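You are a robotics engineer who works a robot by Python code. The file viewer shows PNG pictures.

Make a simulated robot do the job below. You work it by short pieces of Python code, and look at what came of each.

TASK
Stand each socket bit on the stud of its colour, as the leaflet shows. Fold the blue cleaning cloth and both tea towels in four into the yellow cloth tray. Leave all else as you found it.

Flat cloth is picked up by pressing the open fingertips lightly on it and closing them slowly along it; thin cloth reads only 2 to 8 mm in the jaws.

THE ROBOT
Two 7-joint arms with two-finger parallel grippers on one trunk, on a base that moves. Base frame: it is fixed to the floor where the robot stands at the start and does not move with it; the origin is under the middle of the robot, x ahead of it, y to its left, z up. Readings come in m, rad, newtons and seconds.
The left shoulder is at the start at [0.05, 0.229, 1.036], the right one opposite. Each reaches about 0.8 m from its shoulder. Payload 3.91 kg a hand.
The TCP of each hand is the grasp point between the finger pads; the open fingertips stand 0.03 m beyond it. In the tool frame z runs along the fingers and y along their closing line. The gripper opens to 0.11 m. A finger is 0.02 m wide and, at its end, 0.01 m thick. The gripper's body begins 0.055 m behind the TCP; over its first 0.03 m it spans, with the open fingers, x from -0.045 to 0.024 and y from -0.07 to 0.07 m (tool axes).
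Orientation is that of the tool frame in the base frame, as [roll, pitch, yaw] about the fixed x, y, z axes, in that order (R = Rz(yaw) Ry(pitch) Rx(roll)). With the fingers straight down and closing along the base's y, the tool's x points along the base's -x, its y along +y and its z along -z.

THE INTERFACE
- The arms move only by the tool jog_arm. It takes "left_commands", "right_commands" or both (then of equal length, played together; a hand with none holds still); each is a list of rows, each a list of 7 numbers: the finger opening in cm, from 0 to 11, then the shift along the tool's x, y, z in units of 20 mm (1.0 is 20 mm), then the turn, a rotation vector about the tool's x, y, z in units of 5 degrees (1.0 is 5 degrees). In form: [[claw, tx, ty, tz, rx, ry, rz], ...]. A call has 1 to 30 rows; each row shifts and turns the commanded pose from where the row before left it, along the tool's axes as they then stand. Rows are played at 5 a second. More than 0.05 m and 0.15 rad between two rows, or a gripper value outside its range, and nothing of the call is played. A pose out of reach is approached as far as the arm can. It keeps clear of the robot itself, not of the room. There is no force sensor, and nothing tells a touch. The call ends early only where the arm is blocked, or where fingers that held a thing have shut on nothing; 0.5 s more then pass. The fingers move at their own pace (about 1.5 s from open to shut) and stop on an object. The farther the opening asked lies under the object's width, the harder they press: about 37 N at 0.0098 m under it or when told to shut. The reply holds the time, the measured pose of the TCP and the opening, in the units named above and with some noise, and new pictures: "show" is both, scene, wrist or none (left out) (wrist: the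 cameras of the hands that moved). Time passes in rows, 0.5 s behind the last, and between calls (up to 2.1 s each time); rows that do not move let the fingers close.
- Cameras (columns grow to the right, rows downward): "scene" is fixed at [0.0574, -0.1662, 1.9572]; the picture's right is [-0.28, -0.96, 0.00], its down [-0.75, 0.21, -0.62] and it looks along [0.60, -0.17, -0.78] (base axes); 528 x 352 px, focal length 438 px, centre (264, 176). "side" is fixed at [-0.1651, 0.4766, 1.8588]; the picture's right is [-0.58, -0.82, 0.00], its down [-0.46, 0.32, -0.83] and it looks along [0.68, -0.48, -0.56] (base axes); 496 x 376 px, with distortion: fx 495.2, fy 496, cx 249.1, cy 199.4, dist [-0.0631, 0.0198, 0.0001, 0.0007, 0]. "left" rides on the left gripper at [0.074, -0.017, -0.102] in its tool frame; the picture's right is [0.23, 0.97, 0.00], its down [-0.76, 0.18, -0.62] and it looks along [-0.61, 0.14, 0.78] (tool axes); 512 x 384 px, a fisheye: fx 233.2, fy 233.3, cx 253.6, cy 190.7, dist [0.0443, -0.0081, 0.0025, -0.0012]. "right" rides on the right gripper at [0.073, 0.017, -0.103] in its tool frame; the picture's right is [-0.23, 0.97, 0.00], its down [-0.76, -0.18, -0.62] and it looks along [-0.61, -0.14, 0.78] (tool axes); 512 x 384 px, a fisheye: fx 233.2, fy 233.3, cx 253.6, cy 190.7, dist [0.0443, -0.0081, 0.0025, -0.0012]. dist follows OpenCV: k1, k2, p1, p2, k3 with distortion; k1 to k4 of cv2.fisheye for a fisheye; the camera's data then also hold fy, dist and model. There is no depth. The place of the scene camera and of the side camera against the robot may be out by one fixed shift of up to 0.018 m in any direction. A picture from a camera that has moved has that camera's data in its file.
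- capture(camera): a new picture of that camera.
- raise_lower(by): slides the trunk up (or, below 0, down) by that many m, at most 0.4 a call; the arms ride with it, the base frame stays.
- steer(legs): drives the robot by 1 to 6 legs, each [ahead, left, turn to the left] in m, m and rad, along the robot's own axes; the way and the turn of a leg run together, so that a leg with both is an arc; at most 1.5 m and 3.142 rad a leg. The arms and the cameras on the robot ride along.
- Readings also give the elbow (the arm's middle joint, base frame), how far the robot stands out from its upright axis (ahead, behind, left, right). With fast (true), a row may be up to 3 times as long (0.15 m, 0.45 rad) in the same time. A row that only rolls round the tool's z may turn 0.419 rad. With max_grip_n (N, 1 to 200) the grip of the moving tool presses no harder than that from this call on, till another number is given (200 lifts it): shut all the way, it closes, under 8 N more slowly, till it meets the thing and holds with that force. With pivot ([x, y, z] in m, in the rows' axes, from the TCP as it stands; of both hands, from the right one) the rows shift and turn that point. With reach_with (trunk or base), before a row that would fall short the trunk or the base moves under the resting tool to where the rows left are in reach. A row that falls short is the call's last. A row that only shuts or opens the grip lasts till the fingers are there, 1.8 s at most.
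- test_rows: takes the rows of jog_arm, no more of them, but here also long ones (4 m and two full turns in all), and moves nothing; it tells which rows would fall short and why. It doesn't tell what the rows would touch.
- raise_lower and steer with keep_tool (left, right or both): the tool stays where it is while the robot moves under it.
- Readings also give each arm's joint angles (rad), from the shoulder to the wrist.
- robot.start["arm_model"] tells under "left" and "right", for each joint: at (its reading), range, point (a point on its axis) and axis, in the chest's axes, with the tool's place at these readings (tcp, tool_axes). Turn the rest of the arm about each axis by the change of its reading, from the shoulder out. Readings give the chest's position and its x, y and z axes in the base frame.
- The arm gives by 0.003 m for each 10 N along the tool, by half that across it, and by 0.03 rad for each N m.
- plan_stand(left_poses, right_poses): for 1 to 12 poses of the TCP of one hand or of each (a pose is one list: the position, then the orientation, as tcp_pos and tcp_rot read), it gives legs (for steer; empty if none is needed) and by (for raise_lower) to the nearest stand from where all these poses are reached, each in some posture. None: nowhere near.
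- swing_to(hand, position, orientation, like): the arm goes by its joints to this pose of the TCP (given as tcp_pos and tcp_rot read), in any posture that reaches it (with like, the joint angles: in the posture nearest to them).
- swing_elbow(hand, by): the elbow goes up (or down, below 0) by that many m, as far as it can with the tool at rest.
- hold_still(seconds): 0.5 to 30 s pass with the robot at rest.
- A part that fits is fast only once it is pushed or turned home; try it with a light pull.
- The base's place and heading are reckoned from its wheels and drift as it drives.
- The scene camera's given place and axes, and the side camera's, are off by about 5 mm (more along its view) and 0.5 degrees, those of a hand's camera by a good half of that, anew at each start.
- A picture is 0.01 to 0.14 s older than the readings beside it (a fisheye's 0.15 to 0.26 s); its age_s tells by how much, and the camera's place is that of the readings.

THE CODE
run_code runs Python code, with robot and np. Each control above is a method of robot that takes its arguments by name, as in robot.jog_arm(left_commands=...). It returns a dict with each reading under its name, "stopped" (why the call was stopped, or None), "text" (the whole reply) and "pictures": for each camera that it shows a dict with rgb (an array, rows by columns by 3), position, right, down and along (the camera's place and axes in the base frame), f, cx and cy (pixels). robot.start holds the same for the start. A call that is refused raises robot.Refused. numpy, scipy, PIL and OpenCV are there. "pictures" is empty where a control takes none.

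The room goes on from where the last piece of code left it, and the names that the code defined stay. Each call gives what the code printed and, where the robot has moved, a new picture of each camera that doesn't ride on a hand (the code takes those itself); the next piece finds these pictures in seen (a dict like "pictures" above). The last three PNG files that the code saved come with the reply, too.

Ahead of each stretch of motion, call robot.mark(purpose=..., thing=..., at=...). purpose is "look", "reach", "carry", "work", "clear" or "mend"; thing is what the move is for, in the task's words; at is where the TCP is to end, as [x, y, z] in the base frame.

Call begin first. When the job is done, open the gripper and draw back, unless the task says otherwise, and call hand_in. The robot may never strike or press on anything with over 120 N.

Request:
begin()

```text
The code runs in /workdir/runs/start0.
time: 0.0
left_tcp_pos: [0.4917, 0.1547, 1.1069]
left_tcp_rot: [-3.135, 0.005, 3.136]
left_finger_gap: 0.1099
left_joint angles: [2.375, 0.415, -2.046, 1.253, -0.859, 1.712, -2.431]
left_elbow: [0.2581, 0.3378, 1.2392]
right_tcp_pos: [0.3829, -0.1678, 1.1652]
right_tcp_rot: [3.14, 0.004, 3.14]
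right_finger_gap: 0.1099
right_joint angles: [2.704, 0.539, -2.115, 1.545, -0.665, 1.768, -2.314]
right_elbow: [0.1759, -0.374, 1.28]
trunk travel left (down, up): [-0.256, 0.247]
robot x, y, heading: [0.0006, 0.0009, -0.003]
stands out: [0.54, 0.3, 0.41, 0.45]
chest position: [-0.0001, -0.0001, 1.0354]
chest axes: [[1.0, 0.0, 0.0], [0.0, 1.0, 0.0], [0.0, 0.0, 1.0]]
at 0 s; pictures: scene, side
```

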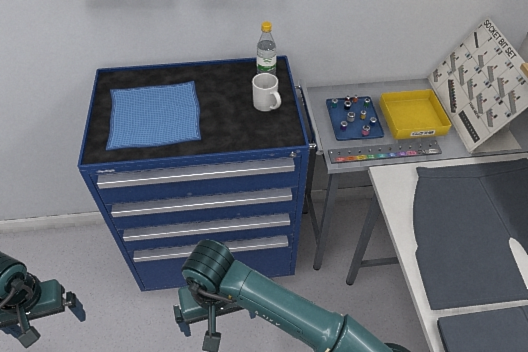

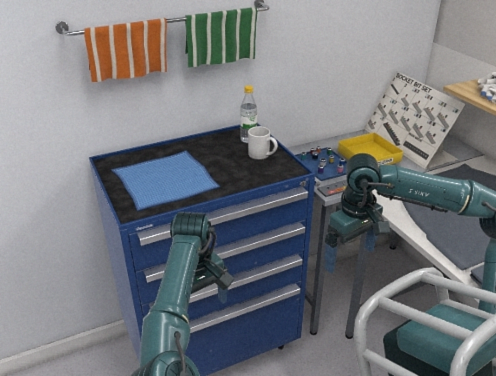

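```python
import numpy as np, cv2
from PIL import Image
s=robot.start
for k,v in s.items():
    if k not in('pictures','text'): print(k,v)
print(s['pictures'].keys())
for k,p in s['pictures'].items():
    print(k,{a:b for a,b in p.items() if a!='rgb'})
def save(rgb,name,box=None,sc=3):
    im=Image.fromarray(np.asarray(rgb).astype(np.uint8))
    if box: im=im.crop(box)
    im=im.resize((int(im.width*sc),int(im.height*sc)),Image.BICUBIC)
    im.save(name)
save(s['pictures']['scene']['rgb'],'a.png',(290,0,528,190),6)
save(s['pictures']['side']['rgb'],'b.png',None,3)
L=robot.capture(camera='left');R=robot.capture(camera='right')
print(L.keys())
save(np.hstack([L['pictures']['left']['rgb'],R['pictures']['right']['rgb']]),'c.png',None,1.5)
```

```text
stopped None
time 0.0
left_tcp_pos [0.4917, 0.1547, 1.1069]
left_tcp_rot [-3.135, 0.005, 3.136]
left_finger_gap 0.1099
left_joint angles [2.375, 0.415, -2.046, 1.253, -0.859, 1.712, -2.431]
left_elbow [0.2581, 0.3378, 1.2392]
right_tcp_pos [0.3829, -0.1678, 1.1652]
right_tcp_rot [3.14, 0.004, 3.14]
right_finger_gap 0.1099
right_joint angles [2.704, 0.539, -2.115, 1.545, -0.665, 1.768, -2.314]
right_elbow [0.1759, -0.374, 1.28]
trunk travel left (down, up) [-0.256, 0.247]
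robot x, y, heading [0.0006, 0.0009, -0.003]
stands out [0.54, 0.3, 0.41, 0.45]
chest position [-0.0001, -0.0001, 1.0354]
chest axes [[1.0, 0.0, 0.0], [0.0, 1.0, 0.0], [0.0, 0.0, 1.0]]
arm_model {'left': {'at': [2.37592, 0.41486, -2.045, 1.25402, -0.8587, 1.71269, -2.43107], 'range': [[-1.15192, 2.96706], [-0.40143, 2.56563], [-2.56563, 2.56563], [0.03491, 2.51327], [-2.86234, 2.86234], [-2.00713, 2.00713], [-3.00197, 3.00197]], 'point': [[0.05, 0.1646, 0.0], [0.05, 0.229, 0.0], [0.109, 0.2665, 0.0614], [0.2582, 0.3376, 0.2034], [0.3383, 0.2882, 0.2307], [0.4906, 0.1559, 0.2614], [0.4909, 0.1556, 0.2064]], 'axis': [[0.0, -1.0, 0.0], [-0.7209, 0.0, 0.693], [-0.6343, -0.403, -0.6598], [0.5138, 0.4179, -0.7492], [-0.7465, 0.6481, -0.1505], [0.6557, 0.755, -0.0012], [-0.0061, 0.0069, 1.0]], 'slides': [False, False, False, False, False, False, False], 'tcp': [0.4917, 0.1546, 0.0714], 'tool_axes': [[-1.0, 0.0046, -0.0061], [0.0047, 1.0, -0.0069], [0.0061, -0.0069, -1.0]]}, 'right': {'at': [2.70334, 0.53931, -2.11534, 1.54392, -0.66497, 1.76767, -2.315], 'range': [[-1.15192, 2.96706], [-0.40143, 2.56563], [-2.56563, 2.56563], [0.03491, 2.51327], [-2.86234, 2.86234], [-2.00713, 2.00713], [-3.00197, 3.00197]], 'point': [[0.05, -0.1646, 0.0], [0.05, -0.229, 0.0], [0.0839, -0.2768, 0.0723], [0.176, -0.3735, 0.2444], [0.2468, -0.3151, 0.2789], [0.3824, -0.1682, 0.3195], [0.3826, -0.1681, 0.2645]], 'axis': [[0.0, -1.0, 0.0], [0.9055, 0.0, -0.4243], [0.3641, -0.5136, 0.777], [-0.6617, 0.4445, 0.6039], [0.665, 0.7199, 0.1988], [-0.7344, 0.6788, -0.0011], [0.0031, 0.0017, -1.0]], 'slides': [False, False, False, False, False, False, False], 'tcp': [0.383, -0.1679, 0.1295], 'tool_axes': [[-1.0, 0.0018, -0.0031], [0.0018, 1.0, 0.0017], [0.0031, 0.0017, -1.0]]}}
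dict_keys(['scene', 'right', 'left', 'side'])
scene {'position': array([ 0.0574, -0.1662,  1.9572]), 'right': array([-0.275 , -0.9614,  0.    ]), 'down': array([-0.7518,  0.215 , -0.6234]), 'along': array([ 0.5993, -0.1714, -0.7819]), 'f': 437.5, 'cx': 264.0, 'cy': 176.0, 'age_s': 0.041}
right {'position': array([ 0.3097, -0.1514,  1.2673]), 'right': array([0.228 , 0.9736, 0.0022]), 'down': array([ 0.7594, -0.1792,  0.6256]), 'along': array([ 0.6094, -0.141 , -0.7802]), 'f': 233.2, 'cx': 253.6, 'cy': 190.7, 'fy': 233.3, 'dist': array([ 0.0443, -0.0081,  0.0025, -0.0012]), 'model': 'fisheye', 'age_s': 0.181}
left {'position': array([0.4188, 0.1376, 1.2086]), 'right': array([-0.2234,  0.9747, -0.0087]), 'down': array([0.7582, 0.1794, 0.6268]), 'along': array([ 0.6125,  0.1335, -0.7791]), 'f': 233.2, 'cx': 253.6, 'cy': 190.7, 'fy': 233.3, 'dist': array([ 0.0443, -0.0081,  0.0025, -0.0012]), 'model': 'fisheye', 'age_s': 0.221}
side {'position': array([-0.1651,  0.4766,  1.8588]), 'right': array([-0.5771, -0.8167,  0.    ]), 'down': array([-0.4571,  0.323 , -0.8287]), 'along': array([ 0.6768, -0.4782, -0.5597]), 'f': 495.2, 'cx': 249.1, 'cy': 199.4, 'fy': 496.0, 'dist': array([-0.0631,  0.0198,  0.0001,  0.0007,  0.    ]), 'model': 'radial', 'age_s': 0.051}
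dict_keys(['stopped', 'text', 'taken', 'pictures'])
at 0 s; pictures: a.png, b.png, c.png
```

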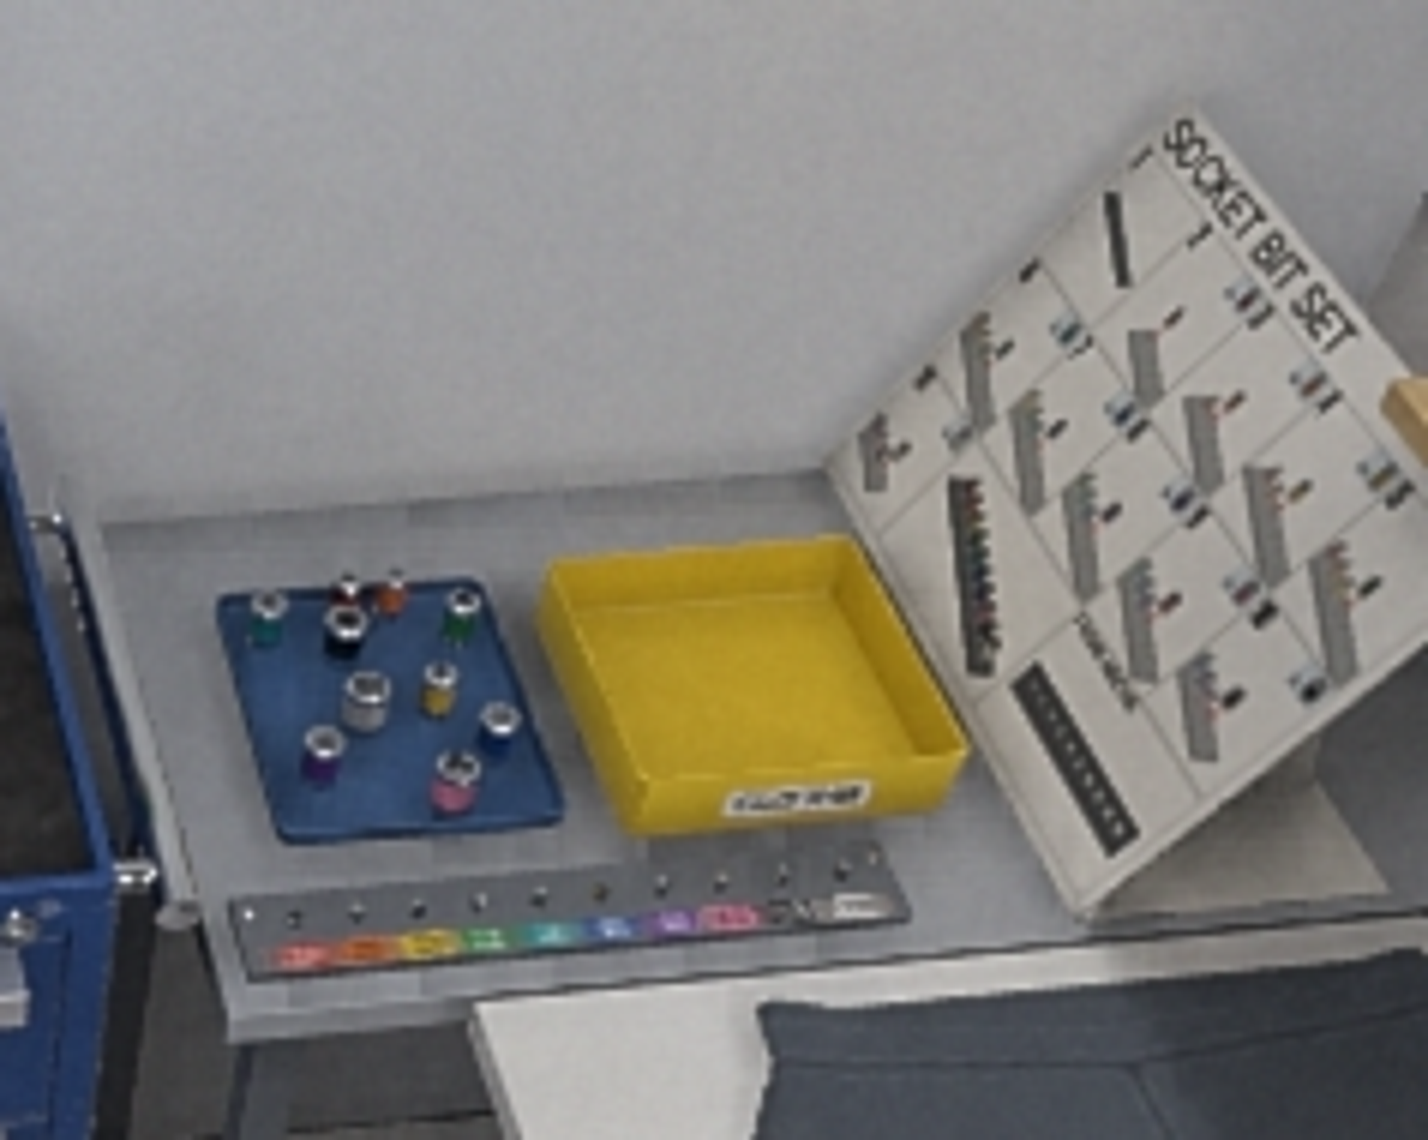

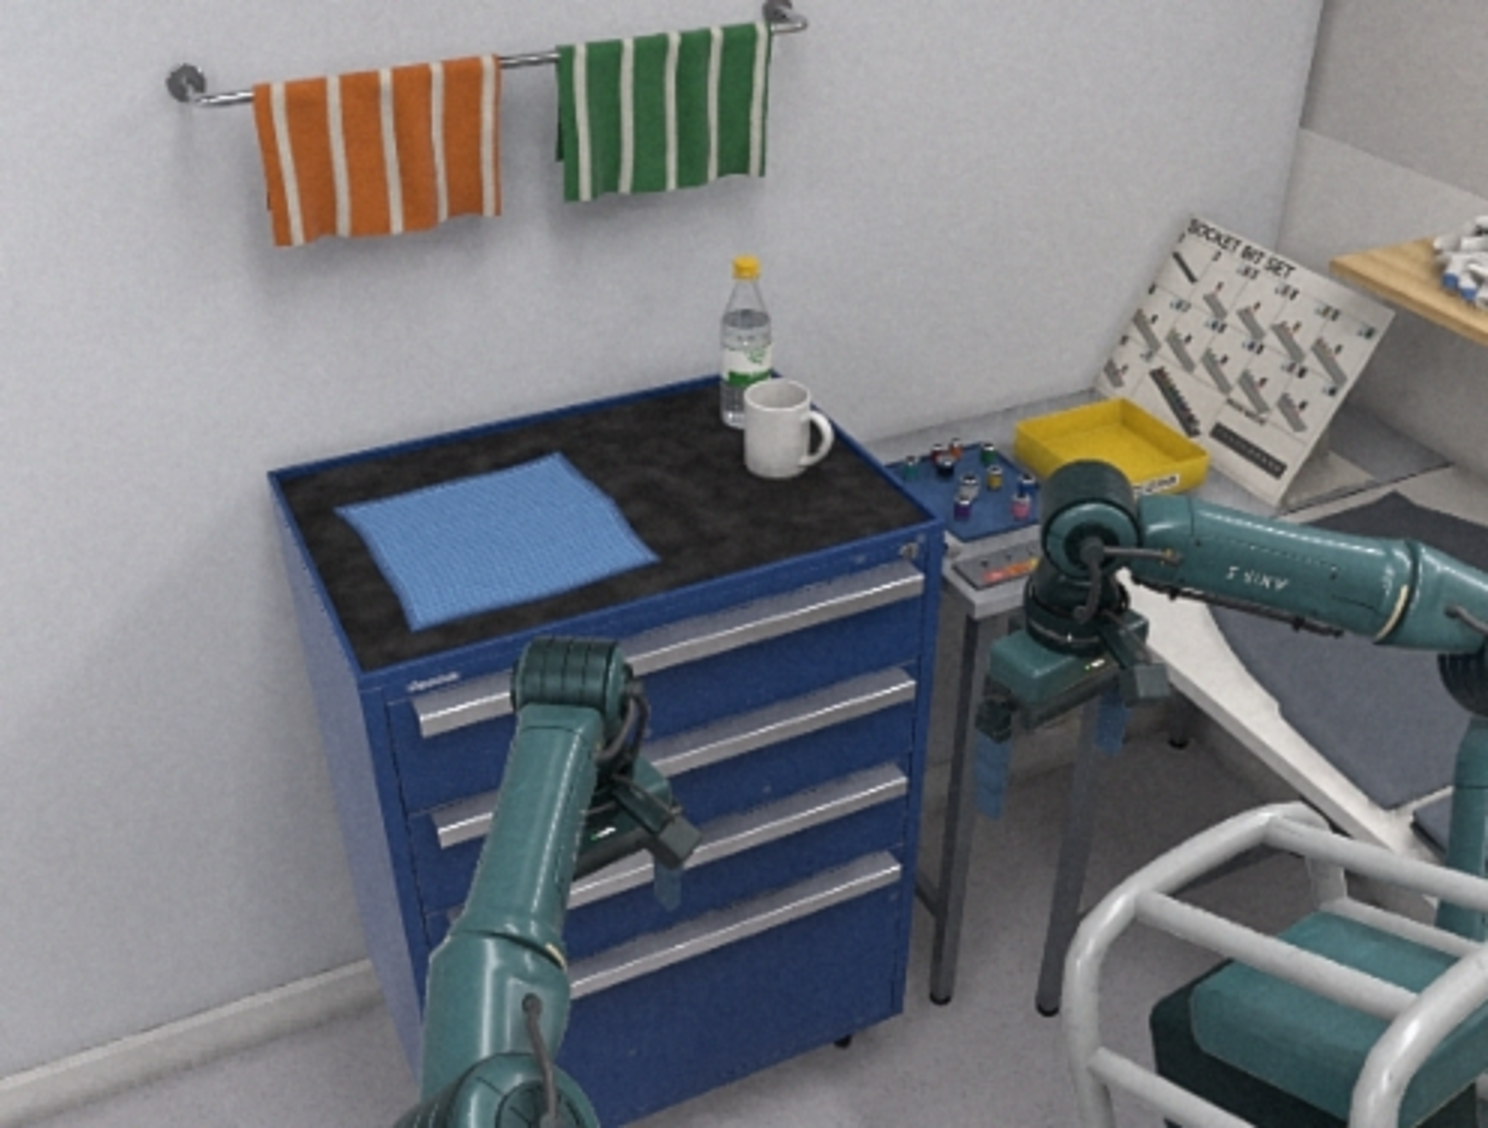

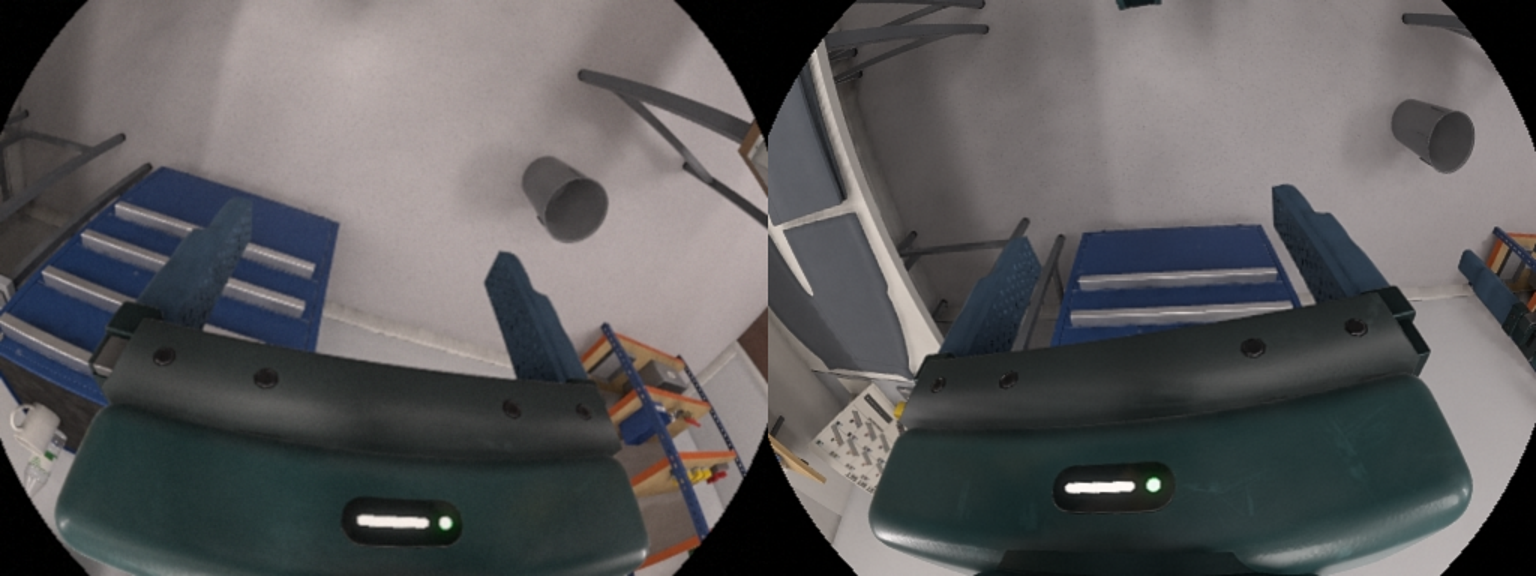

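```python
from scipy.spatial.transform import Rotation as Rot
np.set_printoptions(precision=4,suppress=True,linewidth=150)
def camR(p): return np.array([p['right'],p['down'],p['along']],float).T
def K(p): return np.array([[p['f'],0,p['cx']],[0,p.get('fy',p['f']),p['cy']],[0,0,1.]])
def ray(p,uv):
    uv=np.array(uv,float).reshape(-1,1,2)
    m=p.get('model')
    if m=='fisheye': n=cv2.fisheye.undistortPoints(uv,K(p),np.array(p['dist'],float))
    elif m=='radial': n=cv2.undistortPoints(uv,K(p),np.array(p['dist'],float))
    else: n=cv2.undistortPoints(uv,K(p),None)
    n=n.reshape(-1,2); d=np.c_[n,np.ones(len(n))]@camR(p).T
    d/=np.linalg.norm(d,axis=1)[:,None]
    return d[0] if len(d)==1 else d
def proj(p,X):
    X=np.array(X,float).reshape(-1,3); c=(X-np.array(p['position']))@camR(p)
    m=p.get('model')
    if m=='fisheye':
        r=np.hypot(c[:,0],c[:,1])+1e-12; th=np.arctan2(r,c[:,2]);k=p['dist']
        td=th*(1+k[0]*th**2+k[1]*th**4+k[2]*th**6+k[3]*th**8)
        o=np.c_[p['f']*td*c[:,0]/r+p['cx'],p['fy']*td*c[:,1]/r+p['cy']]
    else:
        o=cv2.projectPoints(c,np.zeros(3),np.zeros(3),K(p),np.array(p['dist'],float) if m=='radial' else None)[0].reshape(-1,2)
    return o[0] if len(o)==1 else o
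def onz(p,uv,z):
    d=ray(p,uv);o=np.array(p['position'])
    if d.ndim==1: return o+d*(z-o[2])/d[2]
    return o+d*((z-o[2])/d[:,2])[:,None]
def tri(*obs):
    A=np.zeros((3,3));b=np.zeros(3)
    for p,uv in obs:
        d=ray(p,uv);M=np.eye(3)-np.outer(d,d);A+=M;b+=M@np.array(p['position'])
    X=np.linalg.solve(A,b)
    return X,[np.round(proj(p,X)-np.array(uv),1) for p,uv in obs]
S0=s['pictures']['scene'];D0=s['pictures']['side']
pairs={'cab FL':((79.5,166),(120,225)),'cab FR':((309,146),(314,173)),'cab BL':((97,69),(89.5,157)),
'cloth BL':((111,89),(111.5,170)),'cloth BR':((193,81.5),(186,151)),'cloth FR':((200.5,139),(219.5,186)),'cloth FL':((107,148.5),(137.5,210)),
'bottle cap':((266.5,25),(248.7,88)),'mug':((265,80.5),(259,131)),
'tray BL':((381.5,94),(338.5,141.5)),'tray BR':((432,89.5),(374,133)),'tray FR':((451,124.5),(402.5,151.5)),
'leaf top':((487.5,16.5),(397,71)),'leaf FR':((471,152),(427,167.5)),'table FL':((328,169),(325,200)),'purple':((344,124),(320.5,166.5))}
for k,(a,b) in pairs.items(): print(k,*tri((S0,a),(D0,b)))
save(S0['rgb'],'a.png',None,3)
```

```text
cab FL [0.9787 0.1225 0.9971] [array([-0.8, -1.2]), array([0.9, 1. ])]
cab FR [ 0.8808 -0.5384  0.9891] [array([-1.3, -1.8]), array([1.5, 1.3])]
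cab BL [1.4153 0.0535 0.9999] [array([-0.8, -1.2]), array([0.7, 1. ])]
cloth BL [1.3113 0.0157 0.9847] [array([-0.5, -0.8]), array([0.6, 0.7])]
cloth BR [ 1.2681 -0.2572  0.991 ] [array([-0.7, -1.2]), array([0.8, 1. ])]
cloth FR [ 0.9967 -0.2309  0.99  ] [array([-1. , -1.5]), array([1.1, 1.2])]
cloth FL [1.0342 0.0442 0.9873] [array([-0.5, -0.8]), array([0.6, 0.7])]
bottle cap [ 1.2235 -0.5057  1.1909] [array([-0.6, -1.2]), array([0.7, 0.9])]
mug [ 1.1021 -0.4656  1.0788] [array([-0.8, -1.4]), array([0.9, 1.1])]
tray BL [ 1.1513 -0.9298  0.8764] [array([-1.3, -1.9]), array([1.5, 1.3])]
tray BR [ 1.131  -1.1307  0.8679] [array([-1.5, -1.9]), array([1.6, 1.2])]
tray FR [ 0.9413 -1.0977  0.8705] [array([-1.5, -1.8]), array([1.6, 1.1])]
leaf top [ 1.2138 -1.3261  1.0909] [array([-1.3, -1.8]), array([1.3, 1.1])]
leaf FR [ 0.8231 -1.1136  0.846 ] [array([-1.4, -1.4]), array([1.5, 0.8])]
table FL [ 0.8965 -0.6229  0.8358] [array([-1.5, -2. ]), array([1.8, 1.4])]
purple [ 1.0569 -0.7428  0.8607] [array([-1.4, -1.9]), array([1.6, 1.4])]
at 0 s; pictures: a.png
```

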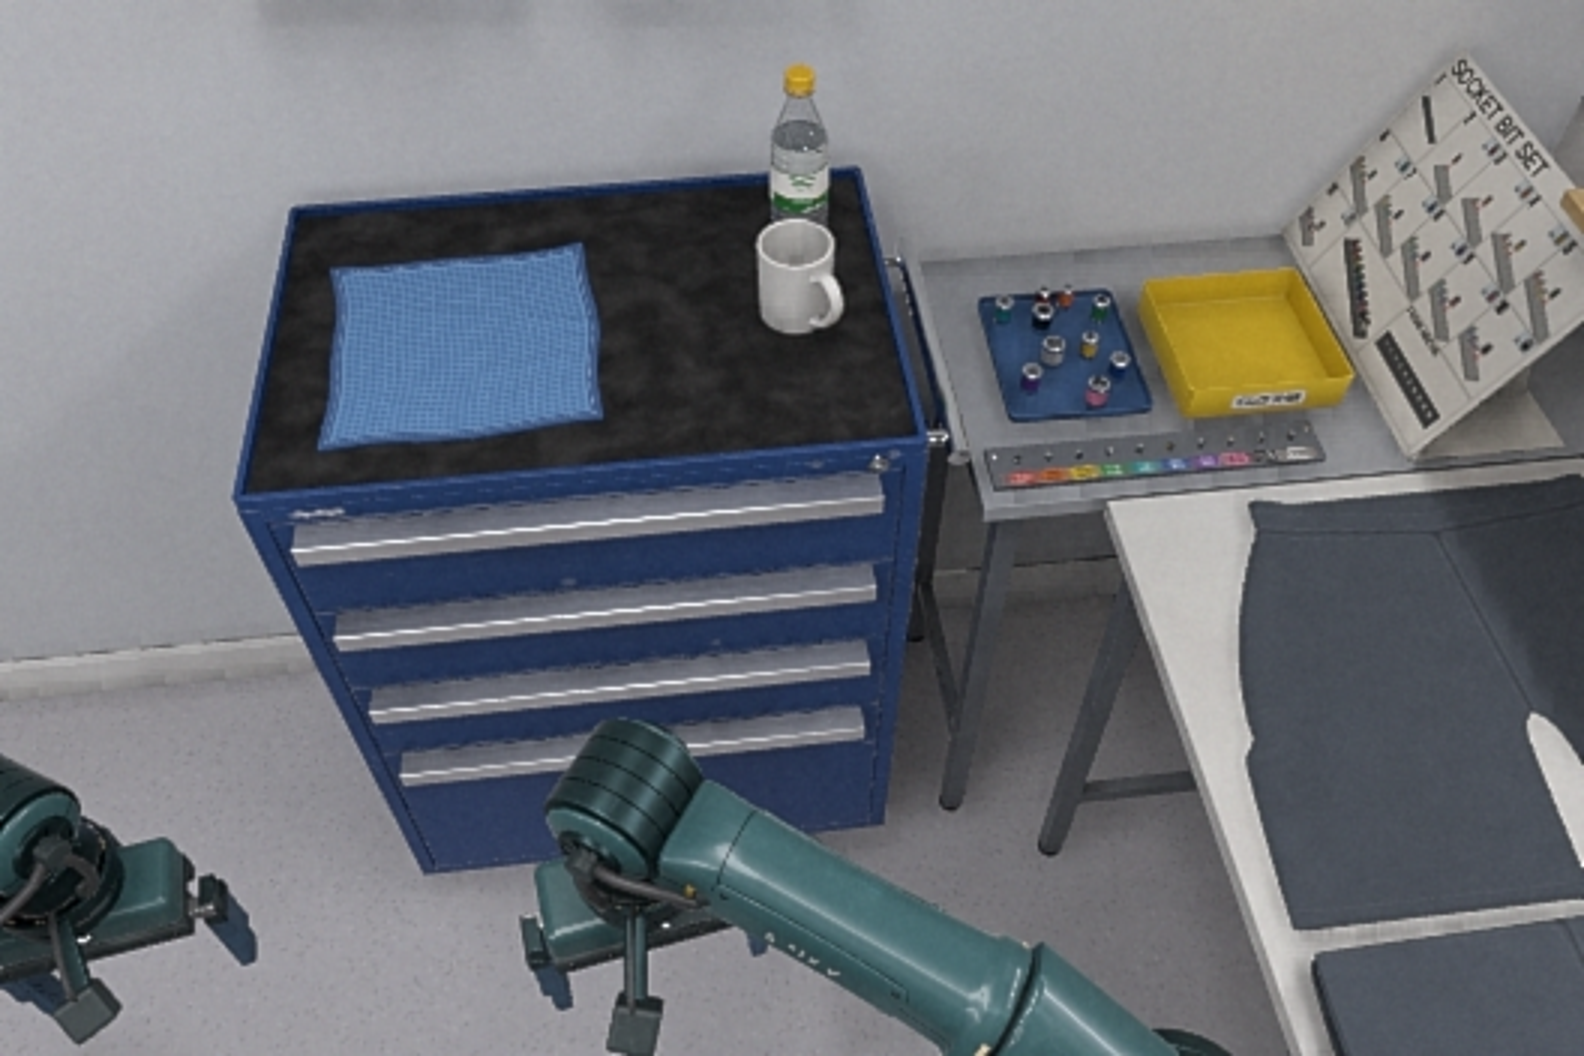

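```python
def grab(cam,n=1):
    ps=[robot.capture(camera=cam)['pictures'][cam] for _ in range(n)]
    p=dict(ps[-1]); p['rgb']=np.mean([q['rgb'].astype(float) for q in ps],0); return p
import time
t=time.time();S0=grab('scene',6);D0=grab('side',6);print(time.time()-t)
TH=-0.147
def room(X):
    X=np.array(X,float);c,s_=np.cos(TH),np.sin(TH);o=X.copy();o[...,0]=c*X[...,0]+s_*X[...,1];o[...,1]=-s_*X[...,0]+c*X[...,1];return o
def unroom(X):
    X=np.array(X,float);c,s_=np.cos(TH),np.sin(TH);o=X.copy();o[...,0]=c*X[...,0]-s_*X[...,1];o[...,1]=s_*X[...,0]+c*X[...,1];return o
for k,(a,b) in pairs.items(): print(k,room(tri((S0,a),(D0,b))[0]))
print('leg white',room(onz(S0,(349,283),0)),'leg side',room(onz(S0,(316.5,268),0)),room(onz(D0,(313.5,333),0)),room(onz(D0,(349,337),0)))
for z in(0.8,0.85,0.9):
    print(z,room(onz(S0,[(369,168),(437,352),(527,153)],z)),room(onz(D0,[(375,200),(455,280)],z)))
print(room(tri((S0,(432,309)),(D0,(463,269)))[0]))
save(D0['rgb'],'a.png',(300,40,496,376),4)
save(S0['rgb'],'b.png',(400,0,528,170),8)
print(robot.capture(camera='scene')['text'])
```

```text
3.068204879760742
cab FL [0.9502 0.2646 0.9971]
cab FR [ 0.9502 -0.4036  0.9891]
cab BL [1.3922 0.2602 0.9999]
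cloth BL [1.2948 0.2076 0.9847]
cloth BR [ 1.2921 -0.0687  0.991 ]
cloth FR [ 1.0198 -0.0824  0.99  ]
cloth FL [1.0166 0.1952 0.9873]
bottle cap [ 1.2844 -0.3211  1.1909]
mug [ 1.1584 -0.2991  1.0788]
tray BL [ 1.2751 -0.7511  0.8764]
tray BR [ 1.2844 -0.9529  0.8679]
tray FR [ 1.0919 -0.948   0.8705]
leaf top [ 1.3949 -1.134   1.0909]
leaf FR [ 0.9774 -0.9811  0.846 ]
table FL [ 0.9781 -0.4849  0.8358]
purple [ 1.1542 -0.5799  0.8607]
leg white [ 0.925  -0.6782  0.    ] leg side [ 1.0226 -0.5401  0.    ] [ 1.0596 -0.5535  0.    ] [ 0.9613 -0.6912  0.    ]
0.8 [[ 0.9832 -0.6389  0.8   ]
 [ 0.366  -0.6407  0.8   ]
 [ 0.9768 -1.2112  0.8   ]] [[ 0.9448 -0.6882  0.8   ]
 [ 0.4785 -0.6293  0.8   ]]
0.85 [[ 0.9442 -0.6181  0.85  ]
 [ 0.3537 -0.6197  0.85  ]
 [ 0.9381 -1.1656  0.85  ]] [[ 0.8892 -0.6345  0.85  ]
 [ 0.4449 -0.5785  0.85  ]]
0.9 [[ 0.9052 -0.5972  0.9   ]
 [ 0.3414 -0.5988  0.9   ]
 [ 0.8994 -1.12    0.9   ]] [[ 0.8336 -0.5809  0.9   ]
 [ 0.4113 -0.5277  0.9   ]]
[ 0.4681 -0.6479  0.8424]
taken
at 0 s; pictures: a.png, b.png
```

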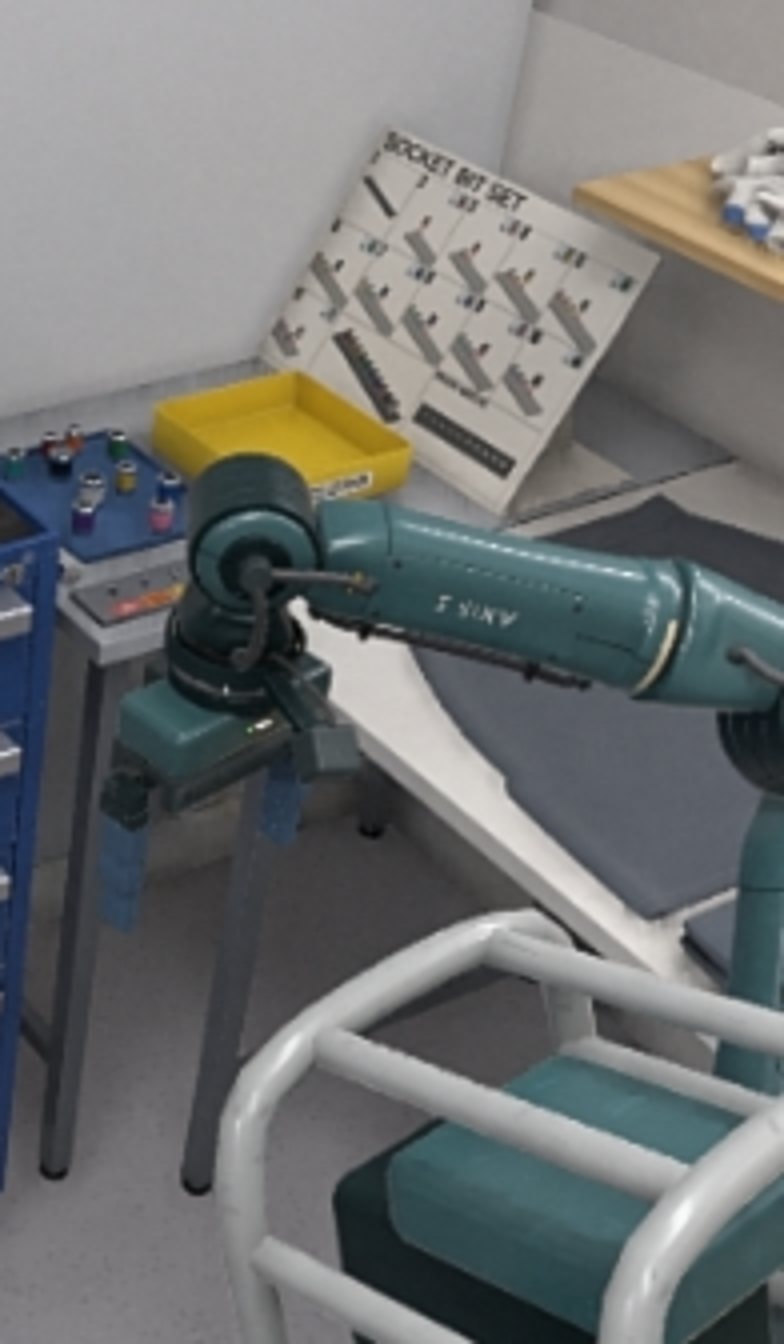

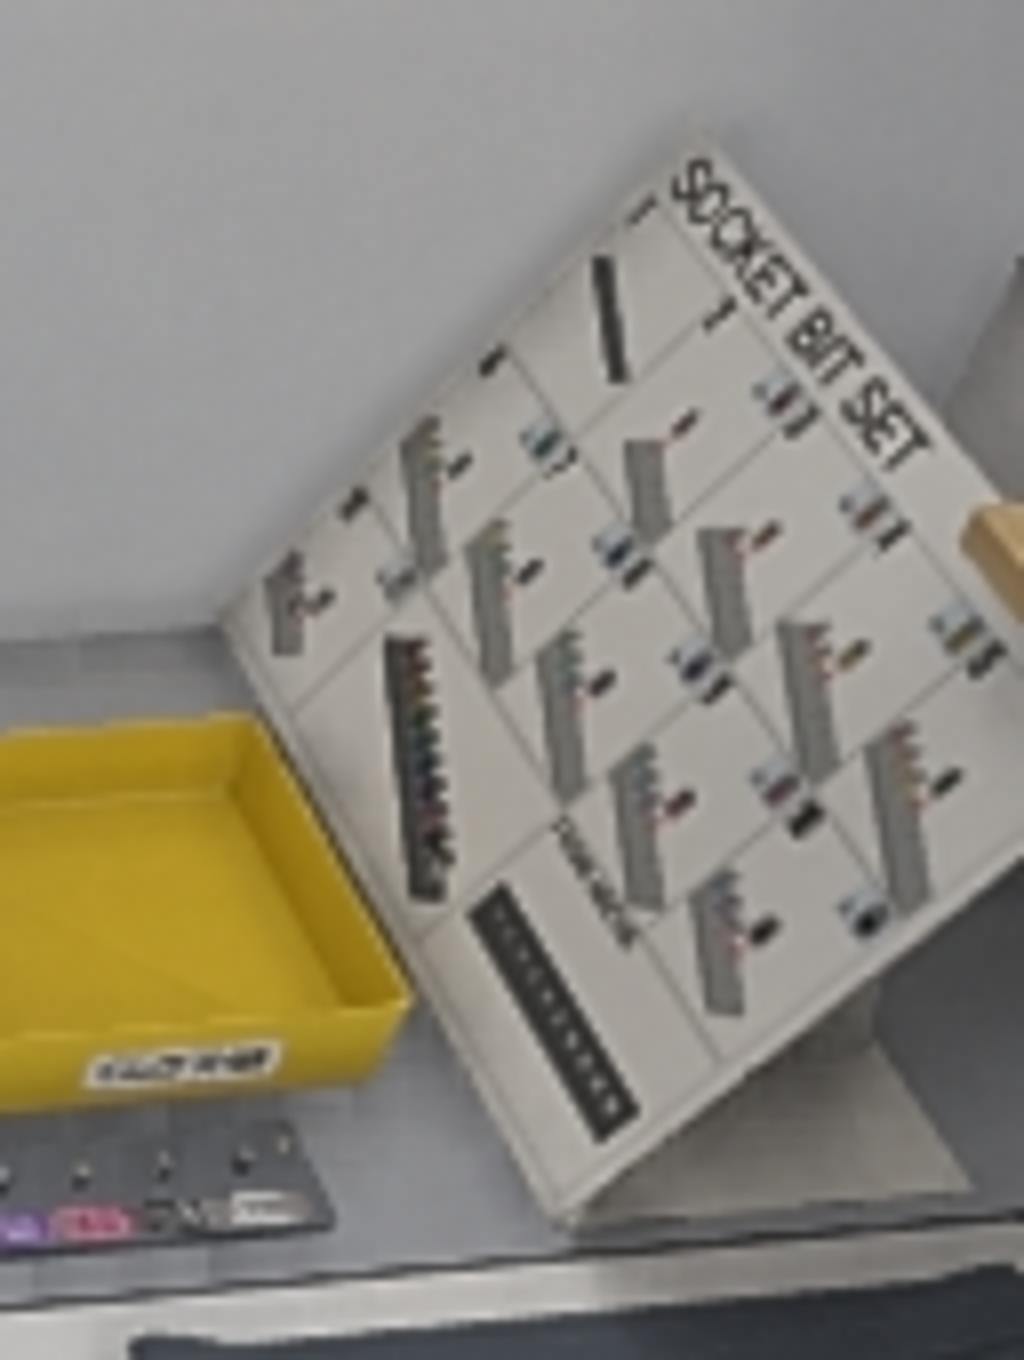

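```python
L0=grab('left',4);R0=grab('right',4)
save(np.vstack([L0['rgb'][:130],R0['rgb'][:130]]),'a.png',None,3)
for z in (0,0.2,0.4,0.8):
    print(z,'R',onz(R0,[(248,4),(150,0),(200,0),(300,0),(370,0),(420,0)],z)[:,:2].round(3).tolist())
    print(z,'L',onz(L0,[(248,0),(100,0),(150,0),(200,0),(300,0),(370,0)],z)[:,:2].round(3).tolist())
AM=s['arm_model']
def fk(h,q,full=False):
    m=AM[h];R=np.eye(3);t=np.zeros(3);pts=[];axs=[]
    for i in range(7):
        p=np.array(m['point'][i]);a=np.array(m['axis'][i]);a=a/np.linalg.norm(a)
        pts.append(R@p+t);axs.append(R@a)
        Ri=Rot.from_rotvec(a*(q[i]-m['at'][i])).as_matrix()
        t=t+R@(p-Ri@p);R=R@Ri
    P=R@np.array(m['tcp'])+t;T=R@np.array(m['tool_axes']).T
    return (P,T,np.array(pts),np.array(axs)) if full else (P,T)
print(fk('right',s['right_joint angles']),fk('left',s['left_joint angles']))
print(Rot.from_euler('xyz',s['right_tcp_rot']).as_matrix())
def Rdown(yaw=0,tilt=0,roll=0):
    # fingers down, closing along y at yaw 0; tilt>0 points the fingers forward (away from the camera side)
    return (Rot.from_euler('z',yaw)*Rot.from_euler('y',-tilt)*Rot.from_euler('x',roll)).as_matrix()@np.diag([-1.,1,-1])
def pose6(P,R): return [float(x) for x in P]+[float(x) for x in Rot.from_matrix(R).as_euler('xyz')]
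for yaw in(-0.147,):
  for tilt in (0,0.5):
    ps=[pose6(unroom([u,v,0.88]),Rdown(yaw,tilt)) for u,v in[(1.27,-0.57),(1.27,-0.72),(1.03,-0.52),(1.03,-0.88)]]
    print(robot.plan_stand(right_poses=ps))
```

```text
0 R [[0.173, -0.144], [-0.01, -0.606], [0.087, -0.363], [0.201, 0.107], [0.228, 0.477], [0.218, 0.799]]
0 L [[0.285, 0.07], [0.336, -0.694], [0.34, -0.401], [0.322, -0.15], [0.223, 0.301], [0.092, 0.627]]
0.2 R [[0.195, -0.145], [0.041, -0.534], [0.122, -0.33], [0.218, 0.066], [0.241, 0.378], [0.232, 0.649]]
0.2 L [[0.307, 0.081], [0.35, -0.556], [0.353, -0.311], [0.338, -0.102], [0.255, 0.274], [0.146, 0.546]]
0.4 R [[0.216, -0.147], [0.091, -0.463], [0.158, -0.296], [0.235, 0.026], [0.254, 0.279], [0.247, 0.499]]
0.4 L [[0.329, 0.092], [0.363, -0.419], [0.366, -0.222], [0.354, -0.055], [0.287, 0.247], [0.2, 0.465]]
0.8 R [[0.259, -0.149], [0.192, -0.319], [0.228, -0.23], [0.27, -0.056], [0.28, 0.08], [0.276, 0.199]]
0.8 L [[0.374, 0.115], [0.391, -0.143], [0.392, -0.044], [0.386, 0.04], [0.352, 0.193], [0.308, 0.303]]
(array([ 0.3826, -0.1677,  0.1295]), array([[-1.    ,  0.0018,  0.0033],
       [ 0.0018,  1.    ,  0.0006],
       [-0.0033,  0.0006, -1.    ]])) (array([0.4922, 0.155 , 0.071 ]), array([[-1.    ,  0.0031,  0.0059],
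       [ 0.003 ,  1.    , -0.0071],
       [-0.0059, -0.0071, -1.    ]]))
[[-1.      0.0016  0.004 ]
 [ 0.0016  1.      0.0016]
 [-0.004   0.0016 -1.    ]]
{'stopped': None, 'text': 'legs: [[0.525, -0.45, 0.0], [0.0, 0.0, 0.524]]\nby: 0.0', 'legs': [[0.525, -0.45, 0.0], [0.0, 0.0, 0.524]], 'by': 0.0, 'pictures': {}}
{'stopped': None, 'text': 'legs: [[0.525, -0.45, 0.0], [0.0, 0.0, 0.262]]\nby: 0.1', 'legs': [[0.525, -0.45, 0.0], [0.0, 0.0, 0.262]], 'by': 0.1, 'pictures': {}}
at 0 s; pictures: scene, side, a.png
```

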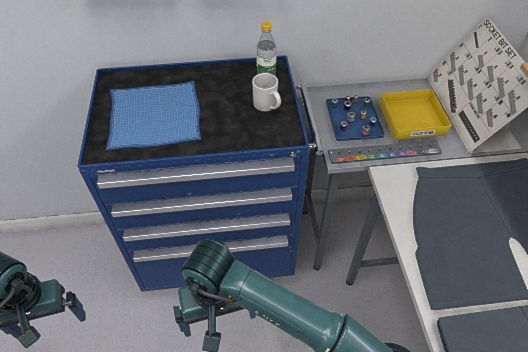

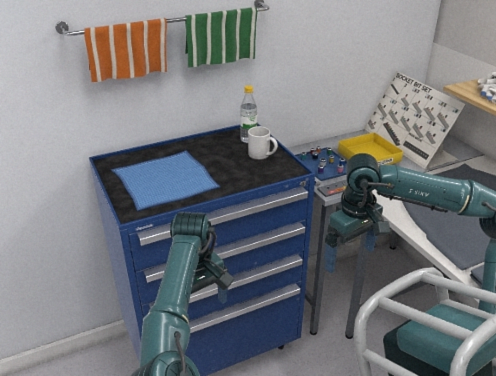

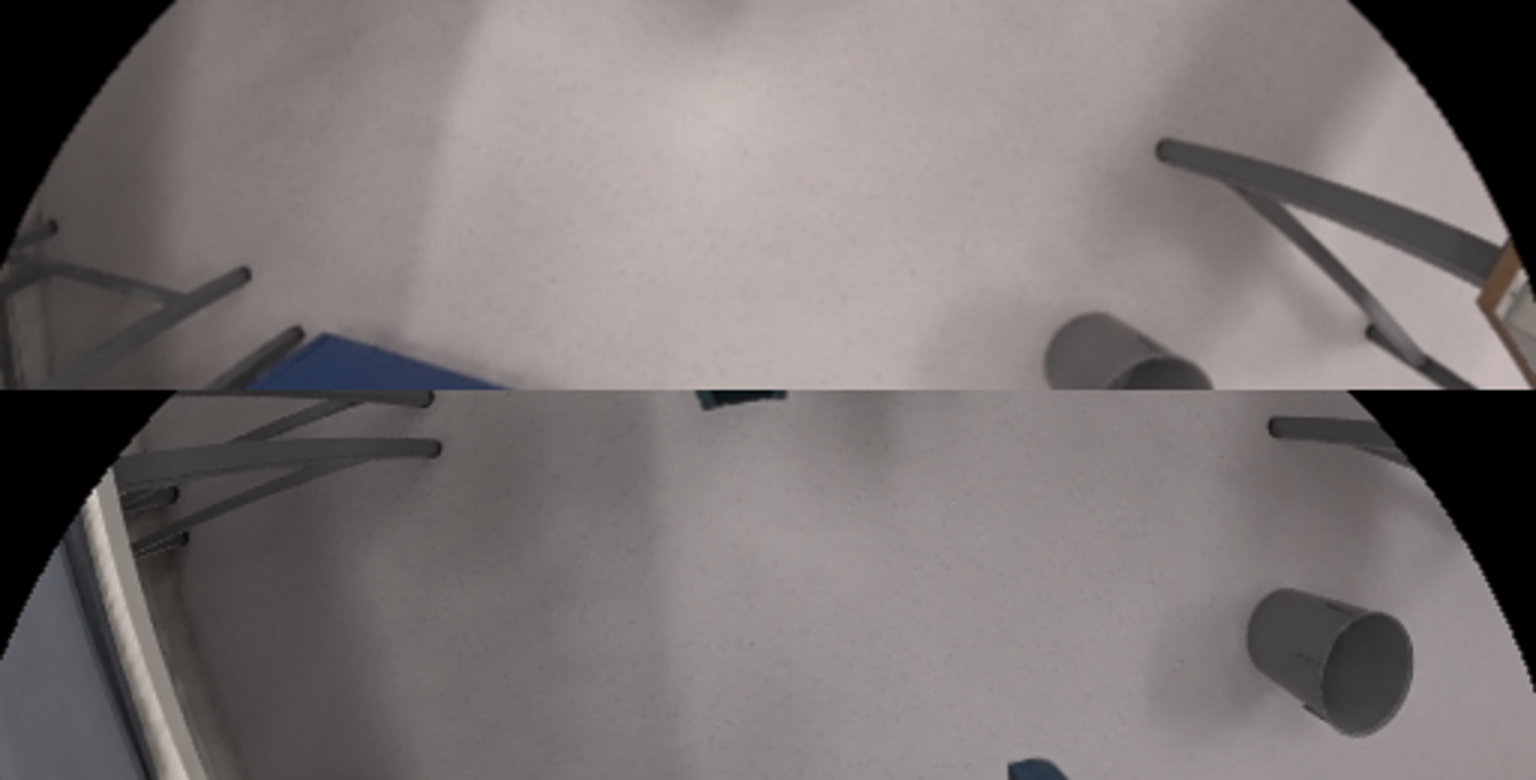

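```python
bits0={'red':(348,586),'orange':(394,580),'yellow':(440,675),'green':(462,603),'teal':(268,603),'blue':(499,716),'purple':(324,744),'pink':(458,767),'black':(346,622),'white':(368,687)}
for k,(a,b) in bits0.items(): print(k,room(onz(S0,(290+a/6-0.5,b/6-0.5),0.865)))
for a,b in[(295,918),(357,913),(420,908),(480,903),(541,897),(600,891),(661,885),(722,880),(783,874),(842,869)]:
    print(room(onz(S0,(290+a/6-0.5,b/6-0.5),0.84)))
print('shelf',room(tri((S0,(520.5,64.5)),(D0,(444,88)))[0]))
print('handle',room(tri((S0,(314.5,145.5)),(D0,(316.5,183)))[0]))
for z in (0.9,0.95): print(room(onz(S0,[(315,145.5),(300,87),(319.5,152)],z)))
save(S0['rgb'],'a.png',(280,70,400,190),9)
```

```text
red [ 1.2761 -0.6282  0.865 ]
orange [ 1.2778 -0.6579  0.865 ]
yellow [ 1.1907 -0.6631  0.865 ]
green [ 1.2516 -0.694   0.865 ]
teal [ 1.2673 -0.5753  0.865 ]
blue [ 1.1518 -0.6883  0.865 ]
purple [ 1.1425 -0.5796  0.865 ]
pink [ 1.1137 -0.6525  0.865 ]
black [ 1.2441 -0.6187  0.865 ]
white [ 1.1862 -0.6175  0.865 ]
[ 1.0323 -0.5388  0.84  ]
[ 1.0314 -0.5747  0.84  ]
[ 1.0304 -0.6113  0.84  ]
[ 1.0296 -0.6463  0.84  ]
[ 1.0295 -0.6822  0.84  ]
[ 1.0296 -0.7172  0.84  ]
[ 1.0295 -0.7533  0.84  ]
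[ 1.0286 -0.7894  0.84  ]
[ 1.0285 -0.8259  0.84  ]
[ 1.0278 -0.861   0.84  ]
shelf [ 1.0383 -1.0439  1.1542]
handle [ 1.0004 -0.4434  0.918 ]
[[ 1.0213 -0.4487  0.9   ]
 [ 1.3155 -0.4533  0.9   ]
 [ 0.9914 -0.4574  0.9   ]]
[[ 0.9768 -0.4349  0.95  ]
 [ 1.2571 -0.4392  0.95  ]
 [ 0.9484 -0.4431  0.95  ]]
at 0 s; pictures: a.png
```

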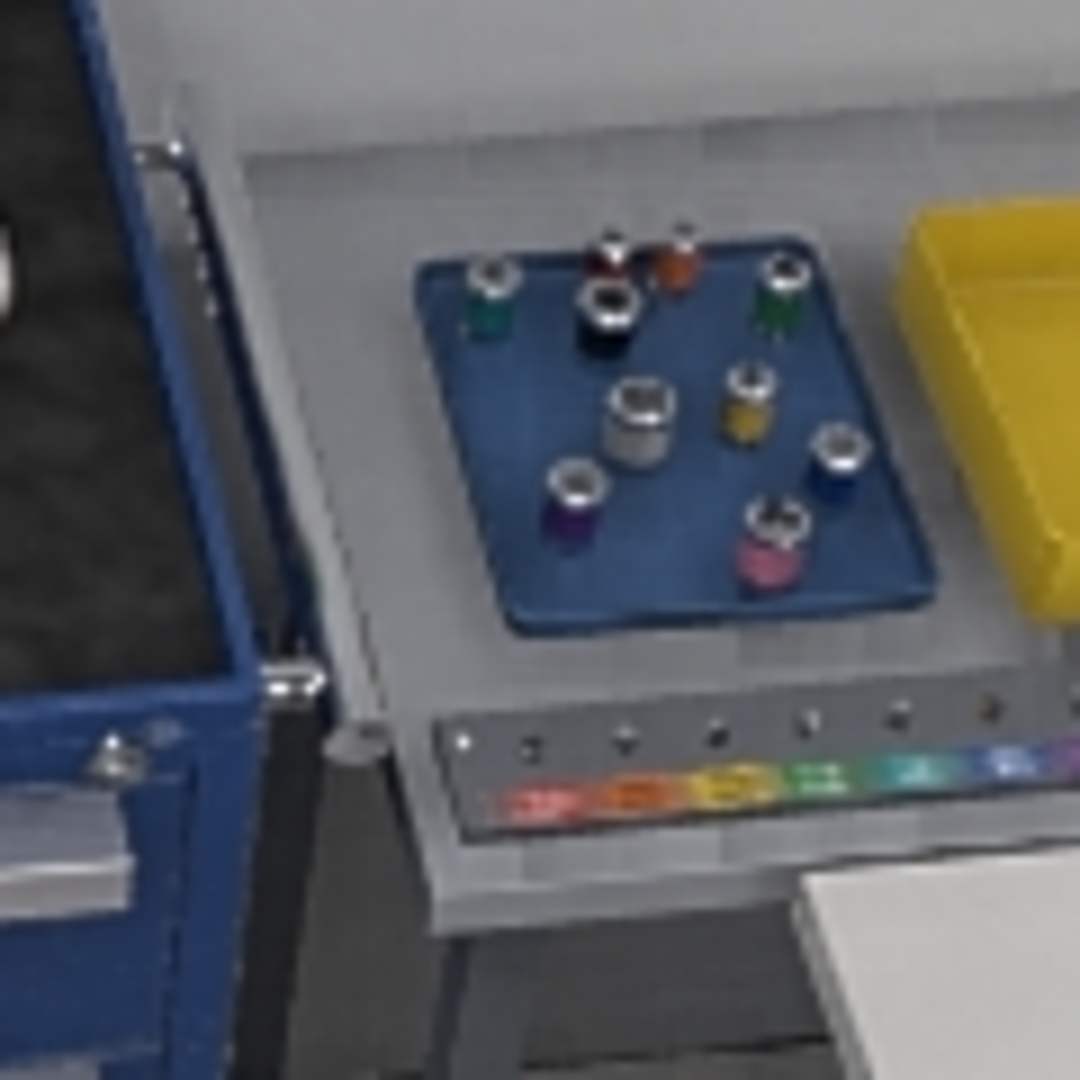

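```python
ST=dict(s)
def upd(r):
    global ST
    for k,v in r.items():
        if k not in('pictures','text'): ST[k]=v
    if r.get('stopped'): print('STOPPED',r['stopped'])
    return r
def leg_to(x,y,th):
    x0,y0,t0=ST['robot x, y, heading'];d=np.array([x-x0,y-y0]);c,s_=np.cos(t0),np.sin(t0)
    d=np.array([c*d[0]+s_*d[1],-s_*d[0]+c*d[1]]);t=th-t0
    V=np.eye(2) if abs(t)<1e-6 else np.array([[np.sin(t)/t,-(1-np.cos(t))/t],[(1-np.cos(t))/t,np.sin(t)/t]])
    a=np.linalg.solve(V,d);return [float(a[0]),float(a[1]),float(t)]
tg=unroom([0.675,-0.35,0])
robot.mark(purpose='reach',thing='socket bits',at=[float(x) for x in unroom([1.058,-0.518,1.265])])
r=upd(robot.raise_lower(by=0.10));print(r['text'])
S1=grab('scene',3);D1=grab('side',3);print(S1['position'],D1['position'])
lg=leg_to(tg[0],tg[1],TH);print(tg,lg)
r=upd(robot.steer(legs=[lg]));print(r['text'])
```

```text
time: 1.8
left_tcp_pos: [0.492, 0.1551, 1.206]
left_tcp_rot: [-3.135, 0.005, 3.136]
left_finger_gap: 0.1099
left_joint angles: [2.375, 0.415, -2.047, 1.255, -0.859, 1.712, -2.433]
left_elbow: [0.2581, 0.3379, 1.339]
right_tcp_pos: [0.3835, -0.1684, 1.2642]
right_tcp_rot: [3.14, 0.002, 3.14]
right_finger_gap: 0.1099
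right_joint angles: [2.704, 0.539, -2.119, 1.545, -0.665, 1.766, -2.316]
right_elbow: [0.1761, -0.3741, 1.38]
trunk travel left (down, up): [-0.356, 0.147]
robot x, y, heading: [0.0006, 0.0009, -0.003]
stands out: [0.54, 0.3, 0.41, 0.45]
chest position: [0.0, 0.0, 1.1355]
chest axes: [[1.0, 0.0, -0.0002], [0.0, 1.0, 0.0], [0.0002, 0.0, 1.0]]
[ 0.0574 -0.1662  1.9572] [-0.1651  0.4766  1.8588]
[ 0.6165 -0.4451  0.    ] [0.648101861183812, -0.3989382333888529, -0.144]
time: 5.9
left_tcp_pos: [1.1014, -0.3458, 1.2071]
left_tcp_rot: [-3.134, 0.007, 3.005]
left_finger_gap: 0.1099
left_joint angles: [2.377, 0.414, -2.047, 1.253, -0.857, 1.712, -2.433]
left_elbow: [0.894, -0.1341, 1.3388]
right_tcp_pos: [0.951, -0.6516, 1.2653]
right_tcp_rot: [3.14, 0.003, 3.007]
right_finger_gap: 0.1099
right_joint angles: [2.705, 0.539, -2.117, 1.543, -0.663, 1.768, -2.316]
right_elbow: [0.7192, -0.8281, 1.3801]
trunk travel left (down, up): [-0.355, 0.148]
robot x, y, heading: [0.5938, -0.4308, -0.13]
stands out: [0.54, 0.3, 0.41, 0.45]
chest position: [0.5935, -0.4346, 1.1352]
chest axes: [[0.9913, -0.1315, 0.0005], [0.1315, 0.9913, -0.0002], [-0.0004, 0.0002, 1.0]]
at 6 s; pictures: scene, side
```

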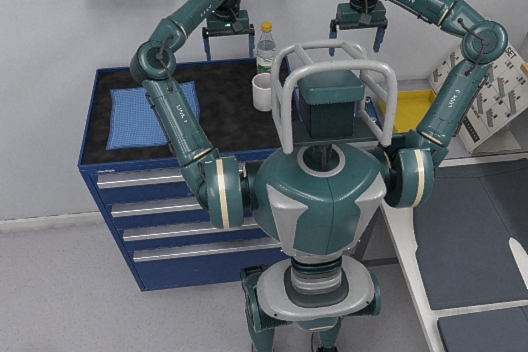

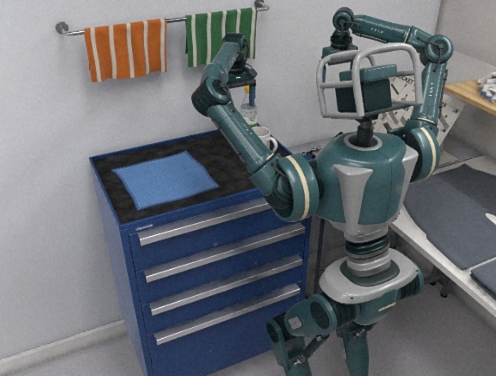

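```python
R1=grab('right',6);L1=grab('left',4)
def rot180(a): return np.ascontiguousarray(a[::-1,::-1])
save(R1['rgb'],'a.png',None,3);save(L1['rgb'],'b.png',None,2)
print(R1['position'],room(R1['position']))
```

```text
[ 0.8805 -0.6257  1.3675] [ 0.9627 -0.49    1.3675]
at 6 s; pictures: a.png, b.png
```

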